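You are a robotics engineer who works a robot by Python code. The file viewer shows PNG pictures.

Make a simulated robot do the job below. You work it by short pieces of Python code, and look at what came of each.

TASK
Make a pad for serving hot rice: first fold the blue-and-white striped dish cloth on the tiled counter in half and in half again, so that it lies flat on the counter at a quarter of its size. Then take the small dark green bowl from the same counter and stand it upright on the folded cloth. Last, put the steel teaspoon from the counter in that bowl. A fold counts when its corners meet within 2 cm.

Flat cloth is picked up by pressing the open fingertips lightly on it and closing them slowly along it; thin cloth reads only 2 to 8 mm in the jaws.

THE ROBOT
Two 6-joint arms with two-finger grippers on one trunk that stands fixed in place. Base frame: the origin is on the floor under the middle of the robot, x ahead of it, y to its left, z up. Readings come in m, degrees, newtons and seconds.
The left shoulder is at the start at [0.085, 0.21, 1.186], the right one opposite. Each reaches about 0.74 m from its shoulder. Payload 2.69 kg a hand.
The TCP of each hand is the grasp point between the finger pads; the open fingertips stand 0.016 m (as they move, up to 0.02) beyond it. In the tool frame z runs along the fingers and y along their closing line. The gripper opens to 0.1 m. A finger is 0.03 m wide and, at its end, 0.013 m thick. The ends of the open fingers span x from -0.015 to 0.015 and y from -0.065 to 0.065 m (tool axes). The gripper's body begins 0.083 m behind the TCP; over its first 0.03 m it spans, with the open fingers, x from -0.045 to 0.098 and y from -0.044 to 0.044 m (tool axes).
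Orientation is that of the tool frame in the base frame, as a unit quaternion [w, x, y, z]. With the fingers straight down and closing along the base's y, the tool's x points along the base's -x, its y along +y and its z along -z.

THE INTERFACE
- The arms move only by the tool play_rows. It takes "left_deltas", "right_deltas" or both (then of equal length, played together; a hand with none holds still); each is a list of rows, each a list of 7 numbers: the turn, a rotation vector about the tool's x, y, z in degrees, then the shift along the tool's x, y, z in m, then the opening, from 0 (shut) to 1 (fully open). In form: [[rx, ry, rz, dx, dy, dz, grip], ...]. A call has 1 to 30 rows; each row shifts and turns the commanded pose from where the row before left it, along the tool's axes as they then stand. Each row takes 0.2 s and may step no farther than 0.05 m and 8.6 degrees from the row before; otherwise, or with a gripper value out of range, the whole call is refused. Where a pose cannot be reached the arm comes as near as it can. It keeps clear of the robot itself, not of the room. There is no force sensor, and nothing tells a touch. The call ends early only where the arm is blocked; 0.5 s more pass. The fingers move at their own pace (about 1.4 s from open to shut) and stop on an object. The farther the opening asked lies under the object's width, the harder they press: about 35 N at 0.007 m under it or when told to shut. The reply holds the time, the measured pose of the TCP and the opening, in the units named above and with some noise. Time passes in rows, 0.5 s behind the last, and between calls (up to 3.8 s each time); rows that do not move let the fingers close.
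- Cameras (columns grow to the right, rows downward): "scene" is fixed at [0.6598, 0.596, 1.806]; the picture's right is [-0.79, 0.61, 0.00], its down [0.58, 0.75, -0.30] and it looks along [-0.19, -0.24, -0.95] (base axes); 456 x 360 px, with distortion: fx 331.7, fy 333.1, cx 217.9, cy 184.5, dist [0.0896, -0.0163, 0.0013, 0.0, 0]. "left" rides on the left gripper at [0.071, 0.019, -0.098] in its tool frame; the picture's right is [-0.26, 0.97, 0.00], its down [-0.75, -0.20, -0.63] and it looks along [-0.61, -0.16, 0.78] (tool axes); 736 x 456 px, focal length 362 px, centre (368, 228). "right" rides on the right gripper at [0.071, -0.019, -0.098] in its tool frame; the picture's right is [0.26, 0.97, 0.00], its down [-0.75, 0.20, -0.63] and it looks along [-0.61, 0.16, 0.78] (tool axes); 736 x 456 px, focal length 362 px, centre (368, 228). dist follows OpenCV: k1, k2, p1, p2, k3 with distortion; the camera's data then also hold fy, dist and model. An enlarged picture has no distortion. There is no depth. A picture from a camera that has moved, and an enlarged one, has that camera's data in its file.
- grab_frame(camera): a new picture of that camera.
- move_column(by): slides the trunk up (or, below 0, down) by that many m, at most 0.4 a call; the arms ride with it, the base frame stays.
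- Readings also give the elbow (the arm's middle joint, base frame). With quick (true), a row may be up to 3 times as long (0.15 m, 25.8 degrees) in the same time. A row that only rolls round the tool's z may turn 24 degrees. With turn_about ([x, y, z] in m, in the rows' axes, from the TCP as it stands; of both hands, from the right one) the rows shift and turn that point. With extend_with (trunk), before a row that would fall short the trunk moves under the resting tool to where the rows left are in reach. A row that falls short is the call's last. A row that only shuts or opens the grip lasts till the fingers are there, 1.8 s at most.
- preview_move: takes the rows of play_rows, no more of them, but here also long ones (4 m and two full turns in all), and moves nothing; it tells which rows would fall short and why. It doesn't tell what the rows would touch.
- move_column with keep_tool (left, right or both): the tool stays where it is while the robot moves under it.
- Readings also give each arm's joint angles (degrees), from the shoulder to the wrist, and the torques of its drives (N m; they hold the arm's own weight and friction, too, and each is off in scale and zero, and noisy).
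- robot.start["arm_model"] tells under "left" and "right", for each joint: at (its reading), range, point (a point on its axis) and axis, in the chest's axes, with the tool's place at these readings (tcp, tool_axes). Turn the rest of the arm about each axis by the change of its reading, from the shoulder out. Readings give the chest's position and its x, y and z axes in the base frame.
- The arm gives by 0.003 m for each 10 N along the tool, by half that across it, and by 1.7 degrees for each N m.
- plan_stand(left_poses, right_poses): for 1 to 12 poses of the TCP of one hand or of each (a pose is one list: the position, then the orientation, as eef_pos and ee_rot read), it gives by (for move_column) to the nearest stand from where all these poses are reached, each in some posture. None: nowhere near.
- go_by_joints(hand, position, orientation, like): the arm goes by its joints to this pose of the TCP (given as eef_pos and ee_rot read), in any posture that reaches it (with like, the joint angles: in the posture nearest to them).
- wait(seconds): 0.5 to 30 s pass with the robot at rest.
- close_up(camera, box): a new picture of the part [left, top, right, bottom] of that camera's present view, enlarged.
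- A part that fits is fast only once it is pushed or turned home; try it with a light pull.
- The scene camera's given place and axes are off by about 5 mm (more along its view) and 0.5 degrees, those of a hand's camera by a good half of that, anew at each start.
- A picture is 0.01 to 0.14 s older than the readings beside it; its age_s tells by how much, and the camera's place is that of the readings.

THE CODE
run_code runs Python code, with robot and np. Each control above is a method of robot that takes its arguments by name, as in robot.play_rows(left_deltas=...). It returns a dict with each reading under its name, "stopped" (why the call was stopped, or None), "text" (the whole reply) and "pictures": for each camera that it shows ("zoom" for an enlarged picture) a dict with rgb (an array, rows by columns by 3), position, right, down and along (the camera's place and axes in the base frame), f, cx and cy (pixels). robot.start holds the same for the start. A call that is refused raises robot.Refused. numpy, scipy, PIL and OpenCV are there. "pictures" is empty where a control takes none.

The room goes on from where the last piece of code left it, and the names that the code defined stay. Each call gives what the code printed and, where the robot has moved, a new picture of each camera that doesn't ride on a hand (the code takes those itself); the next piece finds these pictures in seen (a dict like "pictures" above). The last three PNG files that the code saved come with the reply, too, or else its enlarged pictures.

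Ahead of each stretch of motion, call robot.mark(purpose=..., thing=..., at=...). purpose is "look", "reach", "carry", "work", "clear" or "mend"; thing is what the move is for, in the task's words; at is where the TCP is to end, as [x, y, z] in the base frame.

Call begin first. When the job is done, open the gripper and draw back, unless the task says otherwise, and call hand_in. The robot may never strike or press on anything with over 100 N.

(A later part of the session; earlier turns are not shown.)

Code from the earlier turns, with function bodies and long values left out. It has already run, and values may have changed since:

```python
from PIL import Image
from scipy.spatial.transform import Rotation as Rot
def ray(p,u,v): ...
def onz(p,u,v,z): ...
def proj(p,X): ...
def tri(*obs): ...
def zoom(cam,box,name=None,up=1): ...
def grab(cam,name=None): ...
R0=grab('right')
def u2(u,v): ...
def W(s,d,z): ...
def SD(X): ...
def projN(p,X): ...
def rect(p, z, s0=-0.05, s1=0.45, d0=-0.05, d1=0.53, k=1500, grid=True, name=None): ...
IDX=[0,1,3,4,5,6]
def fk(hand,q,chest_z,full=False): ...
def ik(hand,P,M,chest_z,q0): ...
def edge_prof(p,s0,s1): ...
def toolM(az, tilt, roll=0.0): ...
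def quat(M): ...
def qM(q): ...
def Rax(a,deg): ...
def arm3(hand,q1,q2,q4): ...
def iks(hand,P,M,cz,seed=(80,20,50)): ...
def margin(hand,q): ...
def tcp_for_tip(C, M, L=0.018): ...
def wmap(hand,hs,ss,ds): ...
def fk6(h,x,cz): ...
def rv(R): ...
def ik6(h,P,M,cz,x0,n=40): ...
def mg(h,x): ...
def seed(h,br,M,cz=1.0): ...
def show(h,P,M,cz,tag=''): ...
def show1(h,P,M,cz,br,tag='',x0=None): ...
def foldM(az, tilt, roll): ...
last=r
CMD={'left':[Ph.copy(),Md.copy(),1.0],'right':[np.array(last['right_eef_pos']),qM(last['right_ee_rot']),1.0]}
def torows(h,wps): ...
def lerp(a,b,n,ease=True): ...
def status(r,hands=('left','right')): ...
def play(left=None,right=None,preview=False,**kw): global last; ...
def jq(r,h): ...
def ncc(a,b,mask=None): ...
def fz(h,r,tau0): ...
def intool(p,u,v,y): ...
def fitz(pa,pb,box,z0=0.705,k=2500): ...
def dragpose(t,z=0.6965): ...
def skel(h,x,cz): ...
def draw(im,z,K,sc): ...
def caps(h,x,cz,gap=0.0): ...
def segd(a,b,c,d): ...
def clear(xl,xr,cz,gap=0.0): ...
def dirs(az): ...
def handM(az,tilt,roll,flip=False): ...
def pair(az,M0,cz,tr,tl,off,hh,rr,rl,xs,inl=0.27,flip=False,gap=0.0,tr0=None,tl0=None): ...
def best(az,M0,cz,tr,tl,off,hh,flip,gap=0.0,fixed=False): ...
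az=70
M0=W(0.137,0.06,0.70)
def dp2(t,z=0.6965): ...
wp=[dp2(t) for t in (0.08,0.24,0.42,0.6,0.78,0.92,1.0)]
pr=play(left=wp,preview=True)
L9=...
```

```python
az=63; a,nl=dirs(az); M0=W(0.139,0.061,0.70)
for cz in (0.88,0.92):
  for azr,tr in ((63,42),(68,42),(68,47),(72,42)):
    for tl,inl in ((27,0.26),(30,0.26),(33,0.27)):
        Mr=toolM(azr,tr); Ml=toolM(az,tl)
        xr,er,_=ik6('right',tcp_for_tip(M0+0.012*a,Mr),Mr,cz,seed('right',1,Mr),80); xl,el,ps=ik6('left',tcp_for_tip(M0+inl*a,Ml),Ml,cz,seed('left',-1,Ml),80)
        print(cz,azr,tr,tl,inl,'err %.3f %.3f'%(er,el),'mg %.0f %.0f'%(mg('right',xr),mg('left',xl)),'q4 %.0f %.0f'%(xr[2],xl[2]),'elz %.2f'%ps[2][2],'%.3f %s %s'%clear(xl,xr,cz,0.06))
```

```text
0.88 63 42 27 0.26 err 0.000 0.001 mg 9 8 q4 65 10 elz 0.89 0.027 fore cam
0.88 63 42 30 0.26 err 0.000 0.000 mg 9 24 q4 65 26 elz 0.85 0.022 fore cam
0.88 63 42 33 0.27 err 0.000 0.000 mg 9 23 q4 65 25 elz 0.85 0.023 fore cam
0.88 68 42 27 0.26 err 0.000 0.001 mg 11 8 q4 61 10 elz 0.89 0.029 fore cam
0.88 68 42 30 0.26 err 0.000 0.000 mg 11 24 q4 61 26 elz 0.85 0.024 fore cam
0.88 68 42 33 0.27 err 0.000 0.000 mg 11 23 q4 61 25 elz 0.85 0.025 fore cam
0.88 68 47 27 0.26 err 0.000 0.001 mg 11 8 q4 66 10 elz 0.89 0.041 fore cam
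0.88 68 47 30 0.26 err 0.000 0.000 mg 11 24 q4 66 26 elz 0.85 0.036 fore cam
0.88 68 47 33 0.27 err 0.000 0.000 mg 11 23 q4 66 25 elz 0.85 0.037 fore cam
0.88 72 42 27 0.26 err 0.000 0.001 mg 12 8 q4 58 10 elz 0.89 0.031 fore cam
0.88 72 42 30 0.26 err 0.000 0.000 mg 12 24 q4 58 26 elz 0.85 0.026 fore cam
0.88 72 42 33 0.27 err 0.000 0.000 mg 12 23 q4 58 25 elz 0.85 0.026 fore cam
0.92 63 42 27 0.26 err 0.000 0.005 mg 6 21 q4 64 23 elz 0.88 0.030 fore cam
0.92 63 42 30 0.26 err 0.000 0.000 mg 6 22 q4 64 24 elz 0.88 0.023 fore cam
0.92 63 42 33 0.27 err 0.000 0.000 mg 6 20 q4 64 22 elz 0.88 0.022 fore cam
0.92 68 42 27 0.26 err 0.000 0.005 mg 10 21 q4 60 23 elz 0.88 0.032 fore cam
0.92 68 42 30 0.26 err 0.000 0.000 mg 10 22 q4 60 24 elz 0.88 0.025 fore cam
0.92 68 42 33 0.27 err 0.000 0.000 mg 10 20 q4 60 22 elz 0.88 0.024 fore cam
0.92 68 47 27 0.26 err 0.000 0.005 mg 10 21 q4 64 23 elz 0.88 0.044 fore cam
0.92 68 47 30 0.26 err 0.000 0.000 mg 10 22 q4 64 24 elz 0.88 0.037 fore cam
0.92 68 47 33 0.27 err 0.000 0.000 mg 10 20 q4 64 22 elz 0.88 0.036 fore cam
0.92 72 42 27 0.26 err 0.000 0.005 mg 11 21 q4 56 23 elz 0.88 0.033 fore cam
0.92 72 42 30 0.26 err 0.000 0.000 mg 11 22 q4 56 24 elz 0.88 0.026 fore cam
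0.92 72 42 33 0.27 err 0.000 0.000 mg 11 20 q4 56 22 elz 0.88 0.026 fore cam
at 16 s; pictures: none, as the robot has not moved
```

```python
CZ=0.90
Mr=toolM(65,45); Ml=toolM(63,30)
PrP=tcp_for_tip(M0+0.012*a,Mr); PlP=tcp_for_tip(M0+0.26*a,Ml)
def trace(wl,wr,cz,xl,xr,verbose=True):
    res=[]
    n=len(wl if wl is not None else wr)
    for i in range(n):
        c=cz[i] if np.ndim(cz) else cz
        el=er=0;g=0
        if wl is not None: xl,el,ps=ik6('left',wl[i][0],wl[i][1],c,xl,60); g=wl[i][2]*0.1
        if wr is not None: xr,er,_=ik6('right',wr[i][0],wr[i][1],c,xr,60); g=max(g,wr[i][2]*0.1)
        ez=SD(fk6('left',xl,c)[2][2]); cl=clear(xl,xr,c,g)
        if verbose: print(i,'L',xl.round(0).astype(int),'m%.0f e%.3f'%(mg('left',xl),el),'R',xr.round(0).astype(int),'m%.0f e%.3f'%(mg('right',xr),er),'elz %.2f'%ez[2],'%.3f %s-%s'%cl)
    return xl,xr
def jpath(h,xa,xb,cz,n,g0,g1):
    out=[]
    for i in range(1,n+1):
        t=i/n; u=0.7*t+0.3*(3*t*t-2*t**3); p,R,_,_=fk6(h,xa+(xb-xa)*u,cz); out.append((p,R,g0+(g1-g0)*t))
    return out
def spline(keys,n,start,ease=0.6):
    # keys: list of (P,M,g); smooth path through them, n rows
    from scipy.interpolate import PchipInterpolator
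    ks=[tuple(start)]+list(keys); R0=ks[0][1]
    Y=np.array([np.r_[k[0],rv(k[1]@R0.T),k[2]] for k in ks])
    dl=np.maximum(np.linalg.norm(np.diff(Y[:,:3],axis=0),axis=1),0.25*np.linalg.norm(np.diff(Y[:,3:6],axis=0),axis=1))+1e-4
    s=np.r_[0,np.cumsum(dl)]/dl.sum(); f=PchipInterpolator(s,Y)
    out=[]
    for i in range(1,n+1):
        t=i/n; y=f(min(1,(1-ease)*t+ease*(3*t*t-2*t**3))); out.append((y[:3],Rot.from_rotvec(y[3:6]).as_matrix()@R0,float(np.clip(y[6],0,1))))
    return out
cz0=last['chest position'][2]; xl0=jq(last,'left'); xr0=jq(last,'right')
hov=0.07
xrT,er,_=ik6('right',PrP+[0,0,hov]-0.01*a,Mr,CZ,seed('right',1,Mr),80); print(xrT,er)
n=19
wr=jpath('right',xr0,xrT,cz0,n,1.0,0.7)
Pint=PlP+[0,0,0.12]-0.035*a
c=CMD['left']
wl=spline([(c[0]+[0,0,0.03],c[1],1.0),(0.5*(c[0]+Pint)+[0,0,0.035],toolM(66,24),0.85),(Pint,Ml,0.7)],n,c)
xl,xr=trace(wl,wr,cz0,xl0,xr0)
print('column')
for cz in np.linspace(cz0,CZ,7):
    xl,e,ps=ik6('left',Pint,Ml,cz,xl,60); print(round(cz,2),xl.round(0),'%.3f'%e,mg('left',xl).round(),ps[2][2].round(2),clear(xl,xr,cz,0.07))
```

```text
[  64.6677   -9.9263   69.6869 -149.1363   90.8432  -27.6175] 9.962218445783825e-06
0 L [ 33  -9  53 -22 -83 -94] m14 e0.000 R [ 109   -4   16 -154  114 -143] m1 e0.000 elz 0.95 0.179 hand-f1
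1 L [ 33  -9  56 -22 -86 -95] m14 e0.000 R [ 107   -4   18 -154  113 -138] m2 e0.000 elz 0.95 0.165 hand-f1
2 L [ 33  -9  59 -22 -88 -96] m14 e0.000 R [ 105   -4   21 -153  112 -132] m3 e0.000 elz 0.95 0.152 hand-f1
3 L [ 33  -9  61 -22 -90 -97] m14 e0.000 R [ 103   -5   24 -153  110 -126] m5 e0.000 elz 0.95 0.138 fore-f-1
4 L [ 33  -9  63 -22 -92 -98] m14 e0.000 R [ 100   -5   27 -153  109 -119] m6 e0.000 elz 0.95 0.118 fore-f-1
5 L [ 34  -7  63 -22 -93 -99] m16 e0.000 R [  97   -5   30 -153  108 -113] m7 e0.000 elz 0.96 0.099 fore-f-1
6 L [  36   -6   62  -21  -93 -100] m17 e0.000 R [  95   -6   33 -152  106 -106] m9 e0.000 elz 0.96 0.082 fore-f-1
7 L [  38   -4   61  -20  -93 -101] m19 e0.000 R [  92   -6   37 -152  105  -98] m10 e0.000 elz 0.97 0.067 fore-f-1
8 L [  40   -2   59  -19  -92 -102] m21 e0.000 R [  89   -6   40 -152  104  -91] m11 e0.000 elz 0.97 0.056 fore-f-1
9 L [  42    0   56  -18  -90 -103] m23 e0.000 R [  86   -7   43 -151  102  -84] m13 e0.000 elz 0.98 0.047 fore-f-1
10 L [  44    2   53  -17  -89 -104] m25 e0.000 R [  84   -7   47 -151  101  -77] m13 e0.000 elz 0.99 0.040 fore-f-1
11 L [  46    4   50  -17  -87 -105] m27 e0.000 R [  81   -8   50 -151   99  -70] m13 e0.000 elz 1.00 0.034 fore-f-1
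12 L [  48    5   46  -16  -85 -105] m28 e0.000 R [  78   -8   53 -151   98  -63] m13 e0.000 elz 1.01 0.029 fore-f-1
13 L [  50    7   42  -15  -82 -106] m30 e0.000 R [  76   -8   56 -150   96  -56] m14 e0.000 elz 1.02 0.025 fore-f-1
14 L [  53    8   37  -15  -79 -106] m31 e0.000 R [  73   -9   59 -150   95  -49] m14 e0.000 elz 1.03 0.022 fore-f-1
15 L [  55    9   31  -15  -75 -106] m29 e0.000 R [  71   -9   62 -150   94  -43] m14 e0.000 elz 1.04 0.019 fore-f-1
16 L [  59   10   23  -15  -71 -106] m21 e0.000 R [  69   -9   65 -150   93  -38] m14 e0.000 elz 1.06 0.015 fore-f-1
17 L [  63   11   13  -15  -65 -105] m11 e0.001 R [  66  -10   67 -149   92  -32] m13 e0.000 elz 1.08 0.009 fore-f-1
18 L [  63   12   14  -15  -65 -106] m12 e0.004 R [  65  -10   70 -149   91  -28] m13 e0.000 elz 1.08 0.011 fore-f-1
column
1.18 [  72.   12.    4.  -15.  -53. -102.] 0.092 2.0 1.13 (np.float64(-0.025), 'fore', 'f-1')
1.13 [  80.   13.    4.  -14.  -58. -104.] 0.125 2.0 1.12 (np.float64(-0.002), 'fore', 'f-1')
1.09 [  87.   15.    4.  -12.  -62. -107.] 0.156 2.0 1.11 (np.float64(-0.012), 'fore', 'cam')
1.04 [  93.   16.    4.  -11.  -67. -110.] 0.167 2.0 1.1 (np.float64(-0.009), 'fore', 'cam')
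0.99 [  98.   18.    4.  -10.  -71. -113.] 0.167 2.0 1.08 (np.float64(0.019), 'fore', 'cam')
0.95 [ 103.   19.    4.  -10.  -76. -115.] 0.157 2.0 1.06 (np.float64(0.048), 'el', 'cam')
0.9 [ 106.   21.    4.  -10.  -80. -118.] 0.134 2.0 1.03 (np.float64(0.068), 'el', 'cam')
at 16 s; pictures: none, as the robot has not moved
```

```python
def ik6(h,P,M,cz,x0,n=40):
    x=np.array(x0,float); x[2]=max(x[2],18)
    for it in range(n):
        p,R,ps,axs=fk6(h,x,cz); e=np.r_[P-p,0.2*rv(M@R.T)]
        if np.linalg.norm(e)<2e-5: break
        J=np.vstack([np.cross(axs,p-ps).T,0.2*axs.T])
        dx=np.degrees(np.linalg.solve(J.T@J+(1e-6+0.02*e@e)*np.eye(6),J.T@e)); dx*=min(1,20/np.abs(dx).max())
        if x[2]+dx[2]<8:
            d2=np.degrees(np.linalg.lstsq(J[:,[0,1,3,4,5]],e-J[:,2]*np.radians(8-x[2]),rcond=1e-4)[0]); dx=np.r_[d2[:2],8-x[2],d2[2:]]; dx*=min(1,20/np.abs(dx).max())
        x+=dx
    p,R,ps,axs=fk6(h,x,cz); e=np.r_[P-p,0.2*rv(M@R.T)]
    return (x+180)%360-180,np.linalg.norm(e),ps
Pwait=PrP+[0,0,0.06]-0.055*a-0.03*nl
xrT,er,_=ik6('right',Pwait,Mr,CZ,seed('right',1,Mr),80); print(xrT,er,SD(Pwait))
wr=jpath('right',xr0,xrT,cz0,n,1.0,0.7)
Pint=PlP+[0,0,0.12]-0.045*a+0.015*nl
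wl=spline([(c[0]+[0,0,0.03],c[1],1.0),(0.5*(c[0]+Pint)+[0,0,0.035],toolM(66,24),0.85),(Pint,Ml,0.7)],n,c)
xl,xr=trace(wl,wr,cz0,xl0,xr0)
print('column')
for cz in np.linspace(cz0,CZ,7):
    xl,e,ps=ik6('left',Pint,Ml,cz,xl,60); print(round(cz,2),xl.round(0),'%.3f'%e,mg('left',xl).round(),ps[2][2].round(2),clear(xl,xr,cz,0.07))
print(SD(skel('right',xr,CZ)['el']))
```

```text
[  59.6667   -3.5381   76.0082 -143.734    94.4048  -29.8396] 6.408230959791755e-08 [0.0965 0.0274 0.7833]
0 L [ 33  -9  53 -22 -83 -94] m14 e0.000 R [ 109   -3   16 -154  114 -143] m1 e0.000 elz 0.95 0.180 hand-f1
1 L [ 33  -9  56 -22 -86 -95] m14 e0.000 R [ 107   -3   19 -153  113 -138] m2 e0.000 elz 0.95 0.168 hand-f1
2 L [ 33  -9  59 -22 -88 -96] m14 e0.000 R [ 104   -3   22 -153  112 -132] m3 e0.000 elz 0.95 0.155 hand-f1
3 L [ 33  -9  61 -22 -90 -97] m14 e0.000 R [ 102   -3   25 -152  111 -126] m4 e0.000 elz 0.95 0.142 fore-f-1
4 L [ 33  -9  63 -22 -92 -98] m14 e0.000 R [  99   -3   28 -152  110 -120] m5 e0.000 elz 0.95 0.123 fore-f-1
5 L [ 34  -8  63 -22 -93 -99] m15 e0.000 R [  96   -3   32 -151  109 -113] m6 e0.000 elz 0.95 0.105 fore-f-1
6 L [  35   -6   63  -21  -94 -100] m17 e0.000 R [  93   -3   35 -150  108 -106] m7 e0.000 elz 0.96 0.089 fore-f-1
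7 L [  37   -4   63  -20  -94 -101] m19 e0.000 R [  90   -3   39 -150  106  -99] m9 e0.000 elz 0.96 0.074 fore-f-1
8 L [  38   -2   61  -20  -93 -103] m21 e0.000 R [  87   -3   43 -149  105  -92] m10 e0.000 elz 0.97 0.063 fore-f-1
9 L [  40    0   59  -19  -92 -104] m23 e0.000 R [  84   -3   47 -149  104  -85] m11 e0.000 elz 0.97 0.055 fore-f-1
10 L [  41    1   57  -18  -91 -105] m24 e0.000 R [  81   -3   50 -148  103  -78] m12 e0.000 elz 0.98 0.050 fore-f-1
11 L [  43    3   55  -18  -90 -105] m25 e0.000 R [  78   -3   54 -147  102  -71] m13 e0.000 elz 0.99 0.047 fore-f-1
12 L [  44    5   53  -17  -88 -106] m27 e0.000 R [  75   -3   58 -147  100  -64] m15 e0.000 elz 0.99 0.045 fore-f-1
13 L [  46    6   50  -16  -86 -107] m29 e0.000 R [  72   -4   61 -146   99  -58] m16 e0.000 elz 1.00 0.045 fore-f-1
14 L [  48    7   47  -16  -84 -107] m30 e0.000 R [  69   -4   65 -146   98  -51] m17 e0.000 elz 1.01 0.047 fore-f-1
15 L [  49    9   43  -16  -82 -108] m32 e0.000 R [  66   -4   68 -145   97  -45] m18 e0.000 elz 1.02 0.050 fore-f-1
16 L [  51   10   40  -15  -80 -108] m33 e0.000 R [  64   -4   71 -145   96  -40] m19 e0.000 elz 1.02 0.053 fore-f-1
17 L [  52   10   37  -15  -77 -108] m33 e0.000 R [  62   -4   74 -144   95  -34] m19 e0.000 elz 1.03 0.056 fore-f-1
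18 L [  54   11   34  -15  -75 -108] m32 e0.000 R [  60   -4   76 -144   94  -30] m19 e0.000 elz 1.04 0.058 fore-f-1
column
1.18 [  54.   11.   34.  -15.  -75. -108.] 0.000 32.0 1.04 (np.float64(0.058), 'fore', 'f-1')
1.13 [  54.   12.   45.  -14.  -86. -112.] 0.000 29.0 0.99 (np.float64(0.045), 'fore', 'f-1')
1.09 [  56.   14.   52.  -12.  -94. -115.] 0.000 21.0 0.96 (np.float64(0.044), 'fore', 'f-1')
1.04 [  59.   15.   55.  -11. -101. -117.] 0.000 14.0 0.93 (np.float64(0.055), 'fore', 'f-1')
0.99 [  64.   17.   56.  -10. -106. -119.] 0.000 9.0 0.91 (np.float64(0.07), 'fore', 'cam')
0.95 [  70.   19.   54.   -9. -110. -121.] 0.000 5.0 0.89 (np.float64(0.069), 'fore', 'cam')
0.9 [  76.   21.   50.   -9. -113. -123.] 0.000 2.0 0.88 (np.float64(0.076), 'fore', 'cam')
[ 0.0688 -0.2894  0.7718]
at 16 s; pictures: none, as the robot has not moved
```

```python
CZ=0.91
xrT,er,_=ik6('right',Pwait,Mr,CZ,seed('right',1,Mr),80)
CMD['right']=[np.array(last['right_eef_pos']),qM(last['right_ee_rot']),1.0]
p0,R0_,_,_=fk6('right',xr0,cz0); print('fk err',p0-CMD['right'][0],np.degrees(rv(R0_.T@CMD['right'][1])))
wr=jpath('right',xr0,xrT,cz0,n,1.0,0.65)
Pint=PlP+[0,0,0.105]-0.04*a+0.015*nl
wl=spline([(c[0]+[0,0,0.03],c[1],1.0),(0.5*(c[0]+Pint)+[0,0,0.035],toolM(66,24),0.82),(Pint,Ml,0.65)],n,c)
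def fixg(w,g0):
    out=[];g=g0
    for i,(p,m,gg) in enumerate(w):
        if abs(gg-g)>=0.035 and (abs(w[-1][2]-gg)>=0.035 or gg==w[-1][2]): g=gg
        if i==len(w)-1: g=gg
        out.append((p,m,g))
    return out
wl=fixg(wl,1.0); wr=fixg(wr,1.0)
print(np.abs(np.linalg.norm(np.array(torows('right',wr))[:,:3],axis=1)).max())
pr=play(left=wl,right=wr,preview=True)
if 'every row' in pr['text']:
    robot.mark(purpose='reach',thing='blue-and-white striped dish cloth',at=[float(v) for v in PlP])
    r=play(left=wl,right=wr)
    La=grab('left','l.png'); Ra=grab('right','r.png')
```

```text
fk err [ 0.0014 -0.0009 -0.001 ] [0.0419 0.0529 0.1159]
7.528298956833799
every row is in reach
t 20.6 stopped None chest 1.1785
left SD [0.2215 0.2689 0.8266] meas-cmd mm [ 0.3 -1.  -1.5] rot [-0.1  0.2 -0.1] gap 0.0645
    q [55.6, 10.9, 0.0, 25.4, -15.5, -69.0, -105.9] tau [14.9, 3.72, 0.28, 4.34, -1.17, 0.18, 0.03]
right SD [0.0951 0.0272 1.0503] meas-cmd mm [ 0.8 -1.1 -1.6] rot [-0.1  0.2 -0.2] gap 0.0653
    q [57.9, -3.9, 0.0, 76.2, -144.4, 93.2, -31.2] tau [12.96, -0.46, -0.91, 4.21, 0.73, -0.84, 0.07]
at 21 s; pictures: scene, l.png, r.png
```

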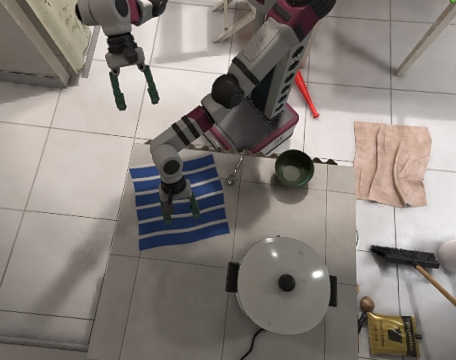

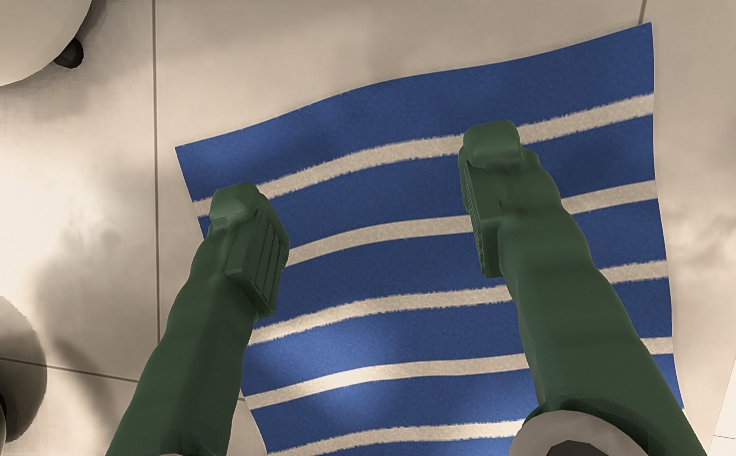

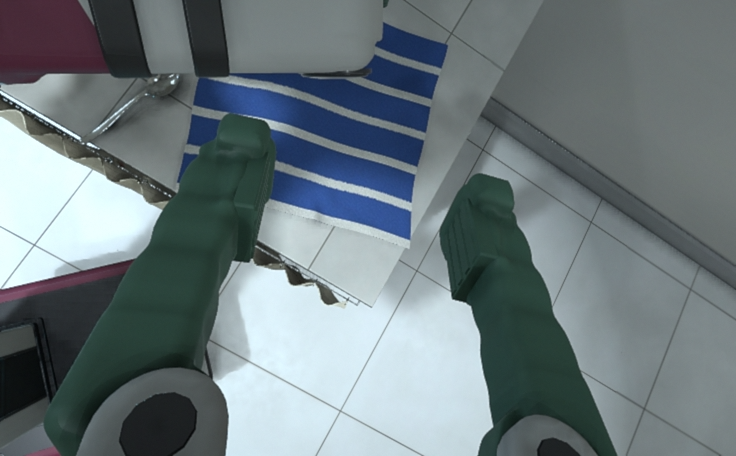

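```python
by=CZ-last['chest position'][2]
robot.mark(purpose='reach',thing='blue-and-white striped dish cloth',at=[float(v) for v in PrP])
czb=last['chest position'][2]
r=robot.move_column(by=float(by),keep_tool='left'); last=r
CMD['right'][0]=CMD['right'][0]+[0,0,r['chest position'][2]-czb]
status(r)
Lb=grab('left','l.png'); Rb=grab('right','r.png')
Sd=zoom('scene',[100,125,290,275])
Image.fromarray(np.hstack([rect(p,z,-0.03,0.42,-0.03,0.42,1200) for p,z in ((Sd,0.701),(Lb,0.704),(Rb,0.702))])).save('c.png')
```

```text
t 25.2 stopped None chest 0.9103
left SD [0.2216 0.2694 0.827 ] meas-cmd mm [ 0.6 -0.6 -1.1] rot [-0.2  0.2 -0.1] gap 0.0645
    q [72.8, 20.1, 0.0, 52.0, -8.9, -110.6, -121.7] tau [15.77, 4.79, 0.19, 3.85, -1.01, 0.37, 0.03]
right SD [0.0945 0.0294 0.7812] meas-cmd mm [ 2.8  0.  -2.5] rot [-0.2  0.  -0.2] gap 0.0653
    q [58.0, -3.9, 0.0, 76.0, -144.4, 93.1, -31.3] tau [12.05, -0.7, -0.96, 4.34, 0.68, -0.77, 0.07]
at 25 s; pictures: scene, l.png, r.png, c.png
```

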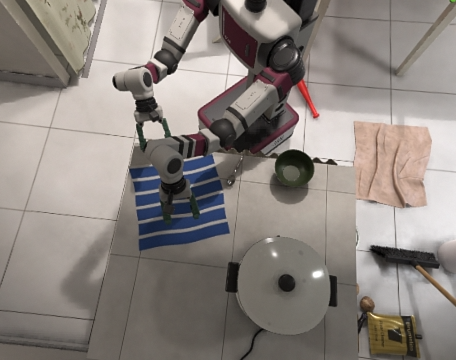

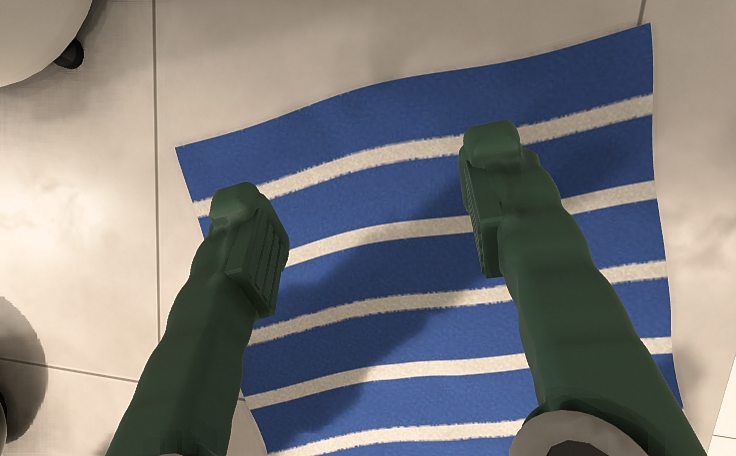

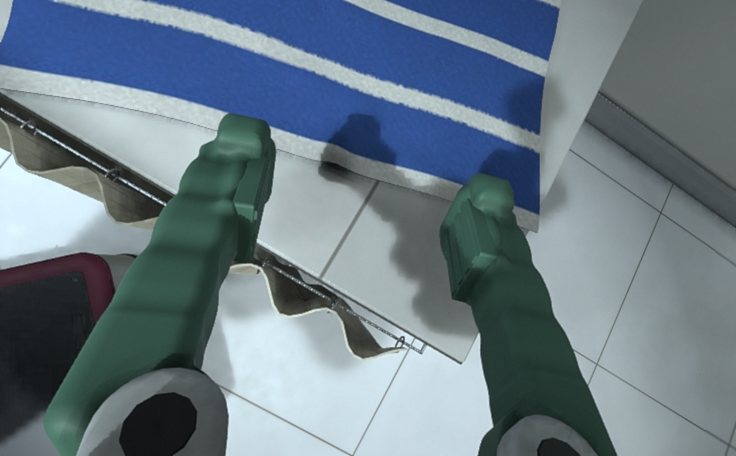

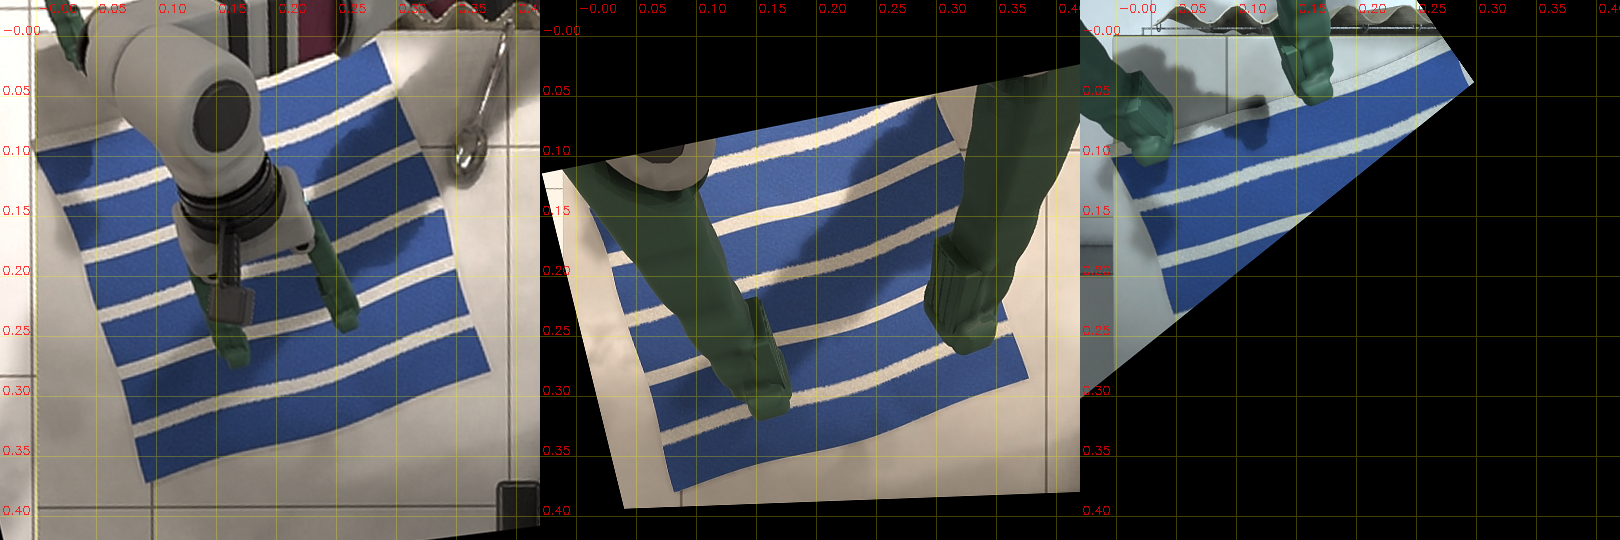

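```python
zl1=zoom('left',[170,170,370,330]); zl2=zoom('left',[400,110,620,290])
zr1=zoom('right',[140,105,360,275]); zr2=zoom('right',[380,160,580,310])
Image.fromarray(np.vstack([np.hstack([zl1['rgb'],zl2['rgb']]),np.hstack([zr1['rgb'],zr2['rgb']])])).save('a.png')
```

```text
at 25 s; pictures: a.png
```

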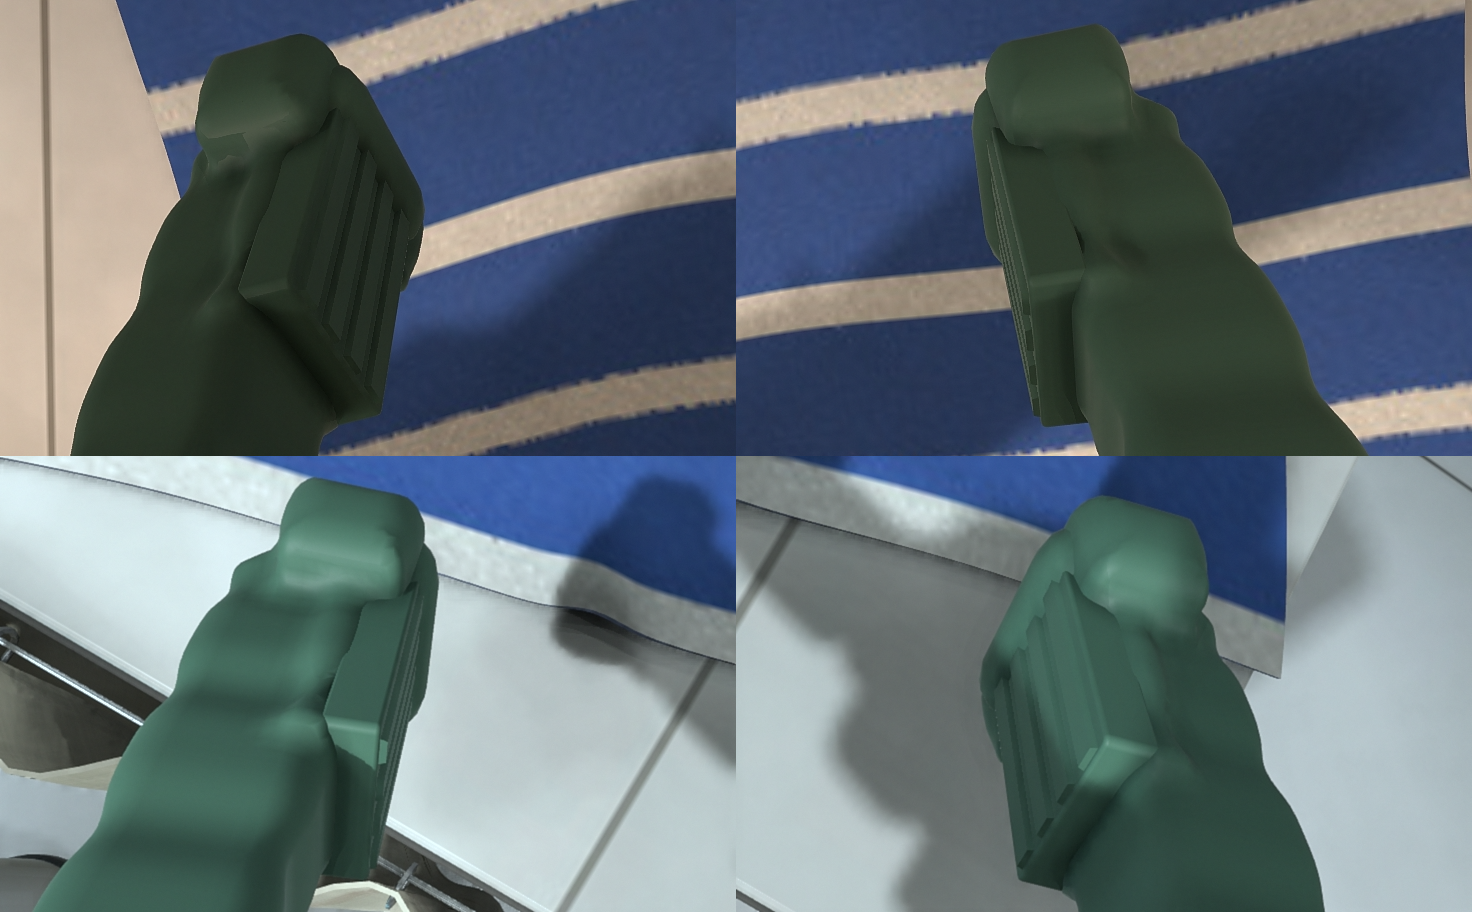

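```python
def toolray(h,p,u,v,r):
    o,d=ray(p,u,v); M=qM(r[h+'_ee_rot']); P=np.array(r[h+'_eef_pos']); return M.T@(o-P),M.T@d
def sym(h,pa,ua,pb,ub,width):
    o1,d1=toolray(h,pa,*ua,last); o2,d2=toolray(h,pb,*ub,last)
    A=np.c_[-d1,d2]; t=np.linalg.lstsq(A,np.array([0,width,0])-(o2-o1),rcond=None)[0]
    X1=o1+t[0]*d1; X2=o2+t[1]*d2; return (X1+X2)/2,(X2-X1),o1
print(sym('left',zl1,(287,288),zl2,(294,283),0.0655)); print(sym('left',zl1,(381,413),zl2,(307,426),0.0655))
print(sym('right',zr1,(379,271),zr2,(370,285),0.0663)); print(sym('right',zr1,(369,423),zr2,(282,420),0.0663))
for z in (0.702,0.705,0.708):
    C_=SD(onz(Lb,175,147,z)); D_=SD(onz(Lb,650,23,z)); print(z,'C',C_,'D',D_,np.linalg.norm(C_-D_),(C_+D_)/2, 'tile',SD(onz(Lb,156,200,z))[0],SD(onz(Lb,643,10,z))[0])
for z in (0.699,0.702,0.705):
    print(z,'A',SD(onz(zr2,1281-736,678-456,z)),'leftedge',SD(onz(Rb,16,0,z)),SD(onz(Rb,0,42,z)),'rightedge',SD(onz(Rb,541,135,z)),'tile',SD(onz(Rb,321,276,z)),SD(onz(Rb,463,363,z)))
rect(Rb,0.702,-0.03,0.32,-0.03,0.2,3500,name='a.png'); rect(Lb,0.706,0.03,0.42,0.2,0.41,3200,name='b.png')
```

```text
(array([ 0.0103,  0.0001, -0.0283]), array([0.0004, 0.0655, 0.0003]), array([ 0.0714,  0.0201, -0.0991]))
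(array([-0.0113,  0.0002, -0.0276]), array([0.    , 0.0655, 0.    ]), array([ 0.0714,  0.0201, -0.0991]))
(array([ 0.0074, -0.0015, -0.0203]), array([-0.0002,  0.0663, -0.0002]), array([ 0.0696, -0.0197, -0.0995]))
(array([-0.0147, -0.0012, -0.0196]), array([0.0002, 0.0663, 0.0003]), array([ 0.0696, -0.0197, -0.0995]))
0.702 C [0.378 0.285 0.702] D [0.0803 0.3803 0.702 ] 0.3126208501094199 [0.2291 0.3327 0.702 ] tile 0.39346309717465777 0.08547494982772985
0.705 C [0.3759 0.285  0.705 ] D [0.0818 0.3792 0.705 ] 0.30881767675042443 [0.2289 0.3321 0.705 ] tile 0.3911917459051235 0.08695041300280548
0.708 C [0.3738 0.2851 0.708 ] D [0.0833 0.3781 0.708 ] 0.30501450339142905 [0.2286 0.3316 0.708 ] tile 0.38892039463558936 0.08842587617788117
0.699 A [-0.0111  0.0922  0.699 ] leftedge [0.2953 0.0428 0.699 ] [0.288  0.0205 0.699 ] rightedge [0.0168 0.1492 0.699 ] tile [0.0915 0.0017 0.699 ] [-0.005  0.     0.699]
0.702 A [-0.0094  0.0909  0.702 ] leftedge [0.2925 0.0422 0.702 ] [0.2853 0.0202 0.702 ] rightedge [0.0181 0.147  0.702 ] tile [0.0918 0.0017 0.702 ] [-0.0033  0.0001  0.702 ]
0.705 A [-0.0077  0.0896  0.705 ] leftedge [0.2897 0.0416 0.705 ] [0.2826 0.02   0.705 ] rightedge [0.0195 0.1448 0.705 ] tile [0.092  0.0017 0.705 ] [-0.0017  0.0001  0.705 ]
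at 25 s; pictures: a.png, b.png
```

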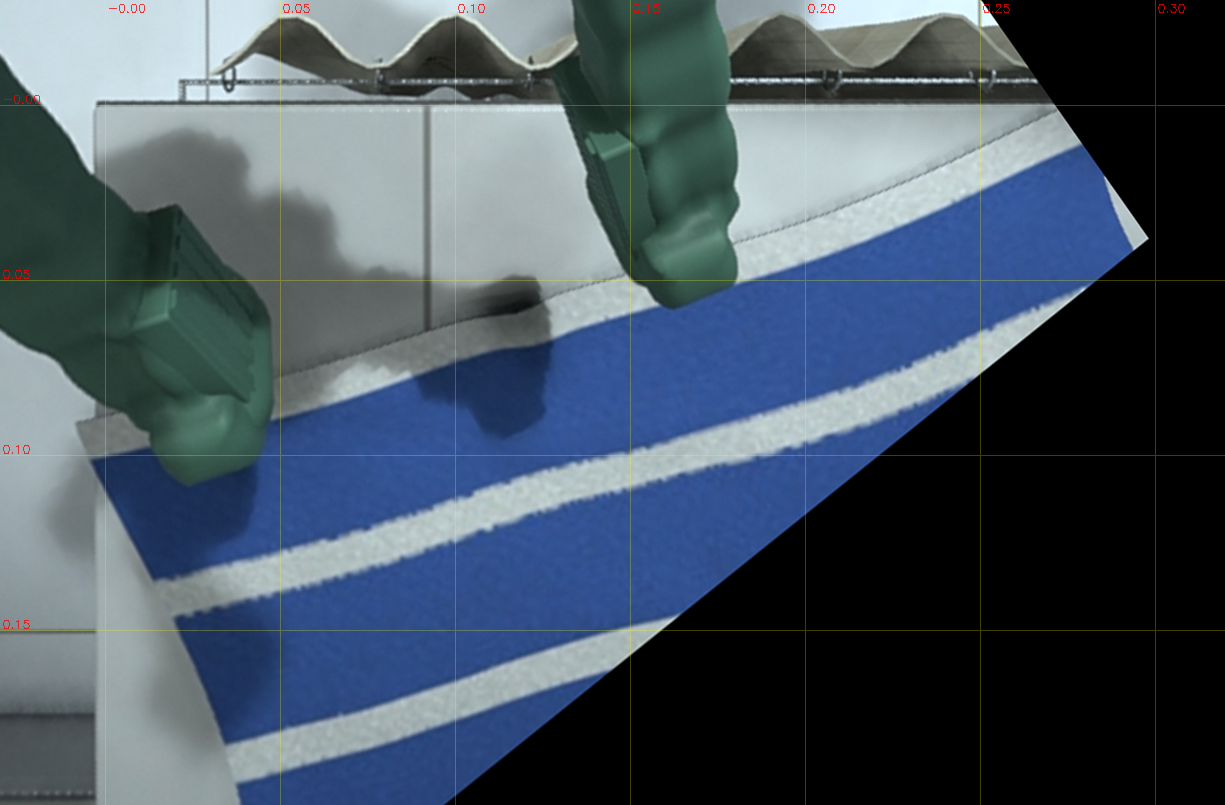

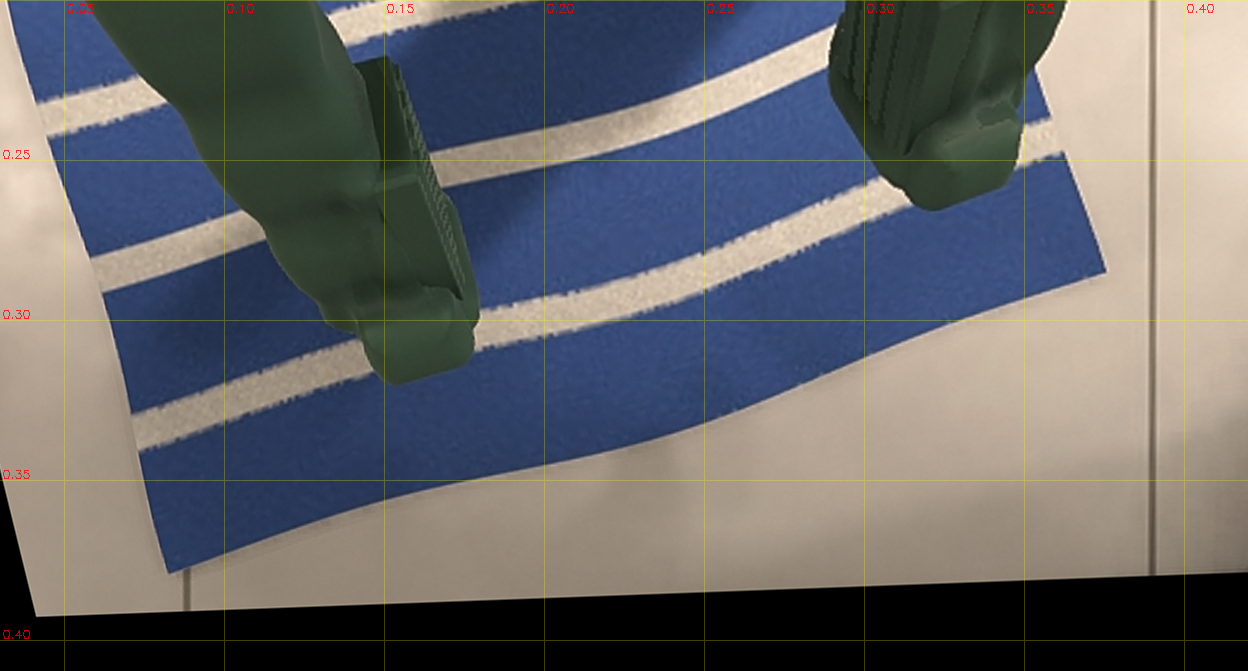

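```python
def sym_pic(h,p,ua,ub,width):
    # tool frame from the camera's nominal mount
    sg=1 if h=='left' else -1
    rt=np.array([-0.2588*sg,0.9659,0]); al=np.array([-0.6078,-0.1629*sg,0.7772]); dn=np.cross(al,rt)
    o=np.array([0.071,0.019*sg,-0.098])
    d1,d2=[al+(u-p['cx'])/p['f']*rt+(v-p['cy'])/p['f']*dn for u,v in (ua,ub)]
    t=np.linalg.lstsq(np.c_[-d1,d2],np.array([0,width,0]),rcond=None)[0]
    return o+(t[0]*d1+t[1]*d2)/2
print(sym_pic('left',L9,(241,322),(530,274),0.101),sym_pic('left',Lb,(274,315),(485,277),0.0655))
print(sym_pic('right',R0,(210,258),(488,310),0.101),sym_pic('right',Rb,(250,262),(454,298),0.0663))
CORR={'left':np.array([0.0005,0,0.0055]),'right':np.array([0.003,0.0013,-0.001])}
def cgrab(h,name=None):
    p=dict(grab(h,name)); p['position']=p['position']+qM(last[h+'_ee_rot'])@CORR[h]; return p
def czoom(h,box,name=None):
    p=dict(zoom(h,box,name)); p['position']=p['position']+qM(last[h+'_ee_rot'])@CORR[h]; return p
az=63.4; a,nl=dirs(az); M0=W(0.135,0.052,0.702)
Mr=toolM(64.5,45); Ml=toolM(az,30)
PrP=tcp_for_tip(M0+0.014*a,Mr,0.018); PlP=tcp_for_tip(M0+0.26*a,Ml,0.018)
print(SD(PrP),SD(PlP))
wr=spline([(PrP+[0,0,0.025]-0.006*a,Mr,0.65),(PrP+[0,0,0.001],Mr,0.65)],8,CMD['right'])
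wl=spline([(PlP+[0,0,0.03]-0.003*a,Ml,0.65),(PlP+[0,0,0.001],Ml,0.65)],8,CMD['left'])
wr=[(p,m,0.65) for p,m,g in wr]; wl=[(p,m,0.65) for p,m,g in wl]
trace(wl,wr,0.9103,jq(last,'left'),jq(last,'right'))
play(left=wl,right=wr,preview=True);
```

```text
[-0.023  -0.0035 -0.0174] [-0.0114 -0.0011 -0.0263]
[-0.0231  0.0025 -0.0113] [-0.0122 -0.0004 -0.0194]
[0.1387 0.0633 0.7253] [0.2183 0.3025 0.7251]
0 L [  73   20   49   -9 -108 -122] m7 e0.000 R [  58   -5   76 -146   93  -31] m18 e0.000 elz 0.87 0.070 fore-cam
1 L [  73   20   46   -9 -105 -121] m10 e0.000 R [  58   -7   75 -148   92  -31] m16 e0.000 elz 0.87 0.061 fore-cam
2 L [  73   20   42   -9 -102 -120] m13 e0.000 R [  58   -9   74 -150   91  -31] m14 e0.000 elz 0.87 0.051 fore-cam
3 L [  73   20   39   -9  -98 -119] m17 e0.000 R [  57  -11   73 -151   89  -32] m12 e0.000 elz 0.87 0.043 fore-cam
4 L [  72   20   36   -9  -94 -119] m21 e0.000 R [  56  -12   72 -153   88  -32] m11 e0.000 elz 0.87 0.037 fore-cam
5 L [  71   19   34   -9  -92 -118] m23 e0.000 R [  55  -13   71 -154   86  -33] m10 e0.000 elz 0.86 0.034 fore-cam
6 L [  70   19   33   -9  -90 -117] m25 e0.000 R [  55  -13   70 -154   84  -35] m10 e0.000 elz 0.86 0.032 fore-cam
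7 L [  70   19   33   -9  -89 -117] m26 e0.000 R [  54  -14   69 -154   83  -35] m9 e0.000 elz 0.85 0.032 fore-cam
every row is in reach
at 25 s; pictures: scene
```

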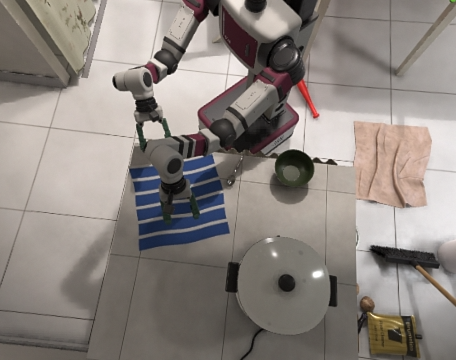

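```python
robot.mark(purpose='reach',thing='blue-and-white striped dish cloth',at=[float(v) for v in PlP])
r=play(left=wl,right=wr)
tauL=np.array(r['left_joint torques'])[IDX]; tauR=np.array(r['right_joint torques'])[IDX]
Lc=cgrab('left','l.png'); Rc=cgrab('right','r.png')
```

```text
t 27.3 stopped None chest 0.9104
left SD [0.2181 0.3015 0.7236] meas-cmd mm [-0.5 -0.9 -2.5] rot [-0.1 -0.2  0.2] gap 0.0645
    q [69.4, 18.6, 0.0, 33.0, -9.0, -89.1, -116.9] tau [16.55, 4.58, 0.27, 4.8, -1.14, 0.19, 0.01]
right SD [0.1364 0.0639 0.7243] meas-cmd mm [ 2.  -1.2 -2. ] rot [-0.1  0.2 -0.1] gap 0.0653
    q [53.8, -13.2, 0.0, 68.4, -153.9, 82.7, -35.8] tau [11.55, -1.7, -1.09, 5.24, 0.88, -0.6, 0.1]
at 27 s; pictures: scene, l.png, r.png
```

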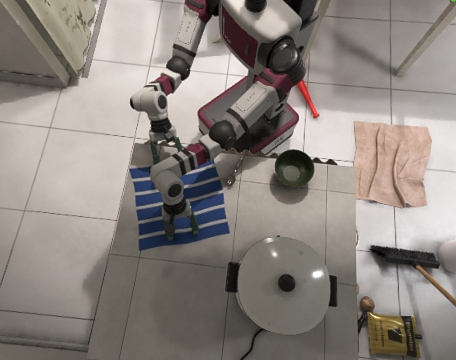

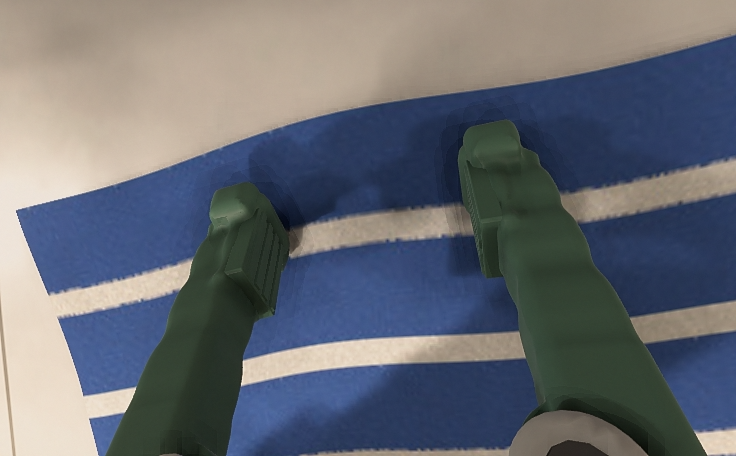

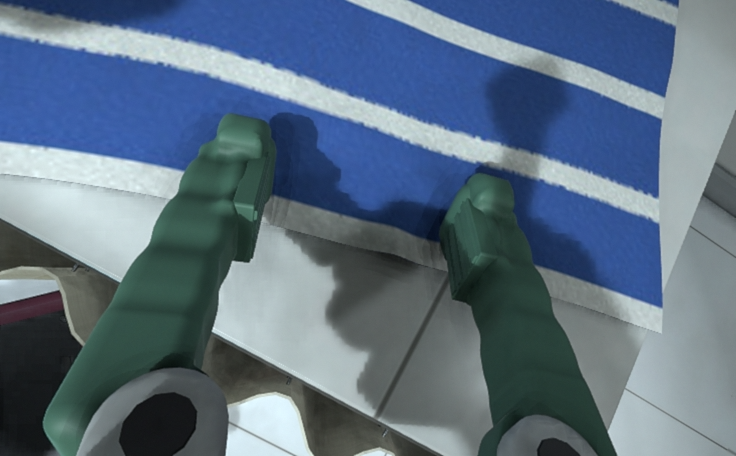

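```python
Pl=np.array(last['left_eef_pos']); Pr=np.array(last['right_eef_pos'])
Cc=onz(Lc,17,210,0.702); Ac=onz(Rc,661,331,0.702)
print('C',SD(Cc),(Cc-Pl)@nl,(Cc-Pl)@a,'A',SD(Ac),(Ac-Pr)@nl,(Ac-Pr)@a)
Sd=zoom('scene',[100,125,290,275]); rect(Sd,0.701,-0.03,0.42,-0.03,0.42,1800,name='c.png')
for h in ('left','right'): CMD[h][0]=np.array(last[h+'_eef_pos'])
def shift(h,dv,g=None,n=1):
    c=CMD[h]; return lerp(c,(c[0]+np.array(dv),c[1],c[2] if g is None else g),n,False)
r=play(left=shift('left',[0,0,-0.0045]),right=shift('right',np.array([0,0,-0.0045])+0.001*nl))
print(fz('left',r,tauL),fz('right',r,tauR))
Ld=cgrab('left','l.png'); Rd=cgrab('right','r.png')
```

```text
C [0.3772 0.287  0.702 ] 0.15559231411065214 0.0364989686075101 A [-0.0113  0.0946  0.702 ] -0.14988675060902337 -0.017418360975251058
t 27.9 stopped None chest 0.9111
left SD [0.219  0.3019 0.7239] meas-cmd mm [-0.4  0.9  4.8] rot [-0.3  0.1  0.3] gap 0.0645
    q [69.1, 18.4, 0.0, 33.1, -9.3, -88.7, -116.7] tau [13.79, 3.1, 0.32, 3.41, -0.4, -0.06, 0.09]
right SD [0.138  0.0632 0.7227] meas-cmd mm [-0.7  0.3  2.9] rot [ 0.   0.5 -0.1] gap 0.0653
    q [53.2, -13.6, 0.0, 68.7, -154.2, 82.4, -36.0] tau [10.01, -1.33, -1.0, 3.27, 0.46, 0.08, -0.02]
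5.251299310076319 4.36217285136033
at 28 s; pictures: scene, c.png, l.png, r.png
```

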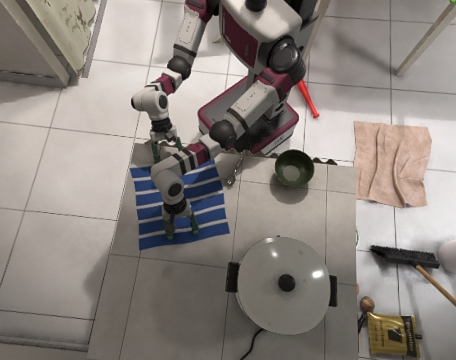

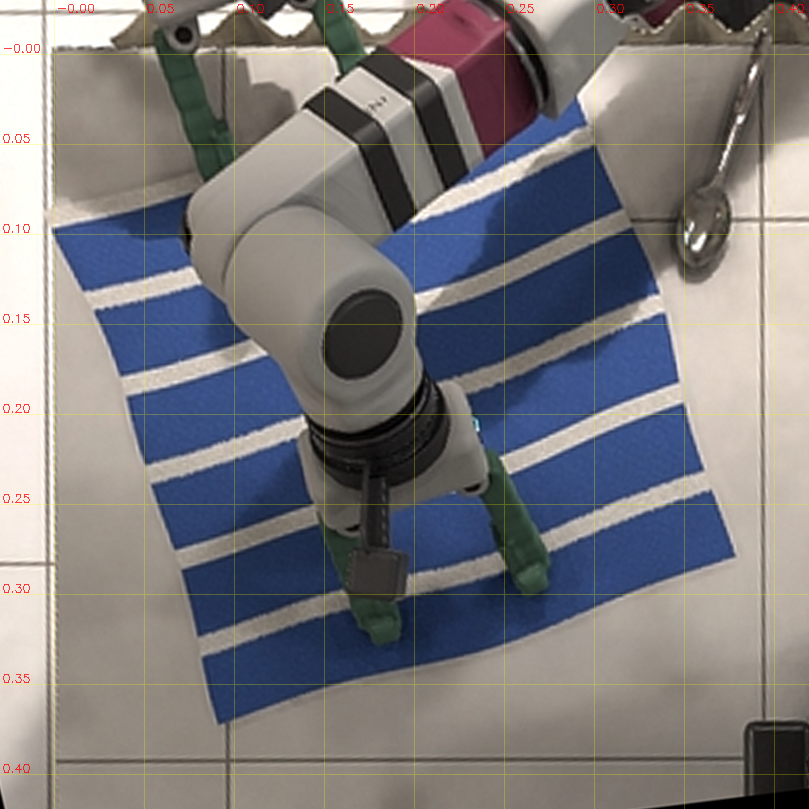

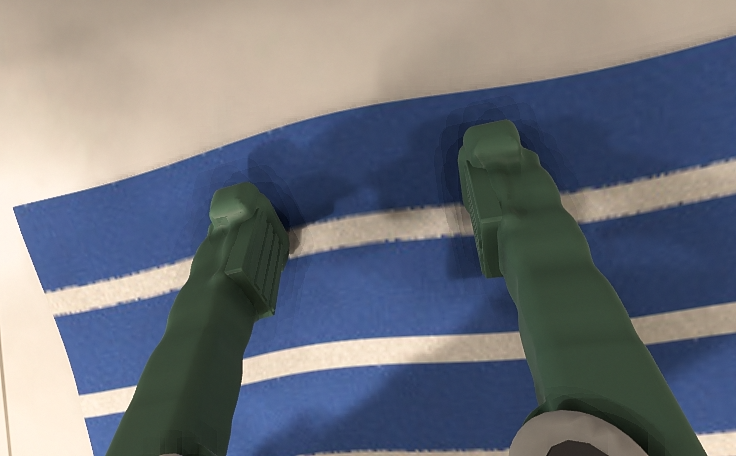

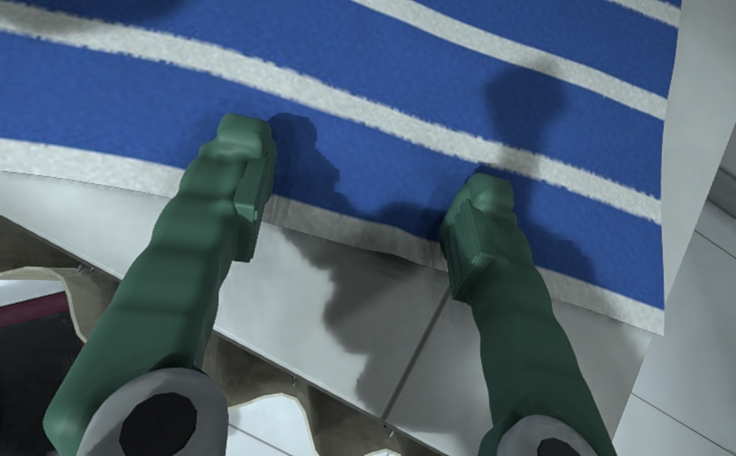

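```python
robot.mark(purpose='work',thing='blue-and-white striped dish cloth',at=[float(v) for v in CMD['left'][0]])
def closing(h,gs,dz=0.0):
    c=CMD[h]; return [(c[0]+[0,0,dz*(i+1)/len(gs)],c[1],g) for i,g in enumerate(gs)]
gs=[0.6,0.55,0.5,0.45,0.4,0.35,0.3,0.25,0.2,0.15,0.1,0.05,0.0,0.0]
r=play(left=closing('left',gs),right=closing('right',gs))
print(fz('left',r,tauL),fz('right',r,tauR))
Ld=cgrab('left','l.png'); Rd=cgrab('right','r.png')
Sd=zoom('scene',[100,125,290,275],'c.png',2)
```

```text
t 63.0 stopped None chest 0.9111
left SD [0.2176 0.2998 0.7205] meas-cmd mm [-0.9 -1.5  1.4] rot [-0.1  0.3 -0.3] gap 0.0019
    q [68.9, 18.2, 0.0, 33.1, -9.5, -88.5, -116.1] tau [14.47, 4.18, 0.29, 3.39, -0.64, 0.08, -0.01]
right SD [0.1385 0.0624 0.7206] meas-cmd mm [-1.6  0.1  0.8] rot [ 0.1  0.1 -0.4] gap 0.0017
    q [53.2, -13.6, 0.0, 68.5, -154.3, 82.6, -36.4] tau [10.59, -1.67, -0.75, 4.53, 0.63, -0.3, 0.09]
3.803823791048406 2.1237681809560667
at 63 s; pictures: scene, l.png, r.png, c.png
```

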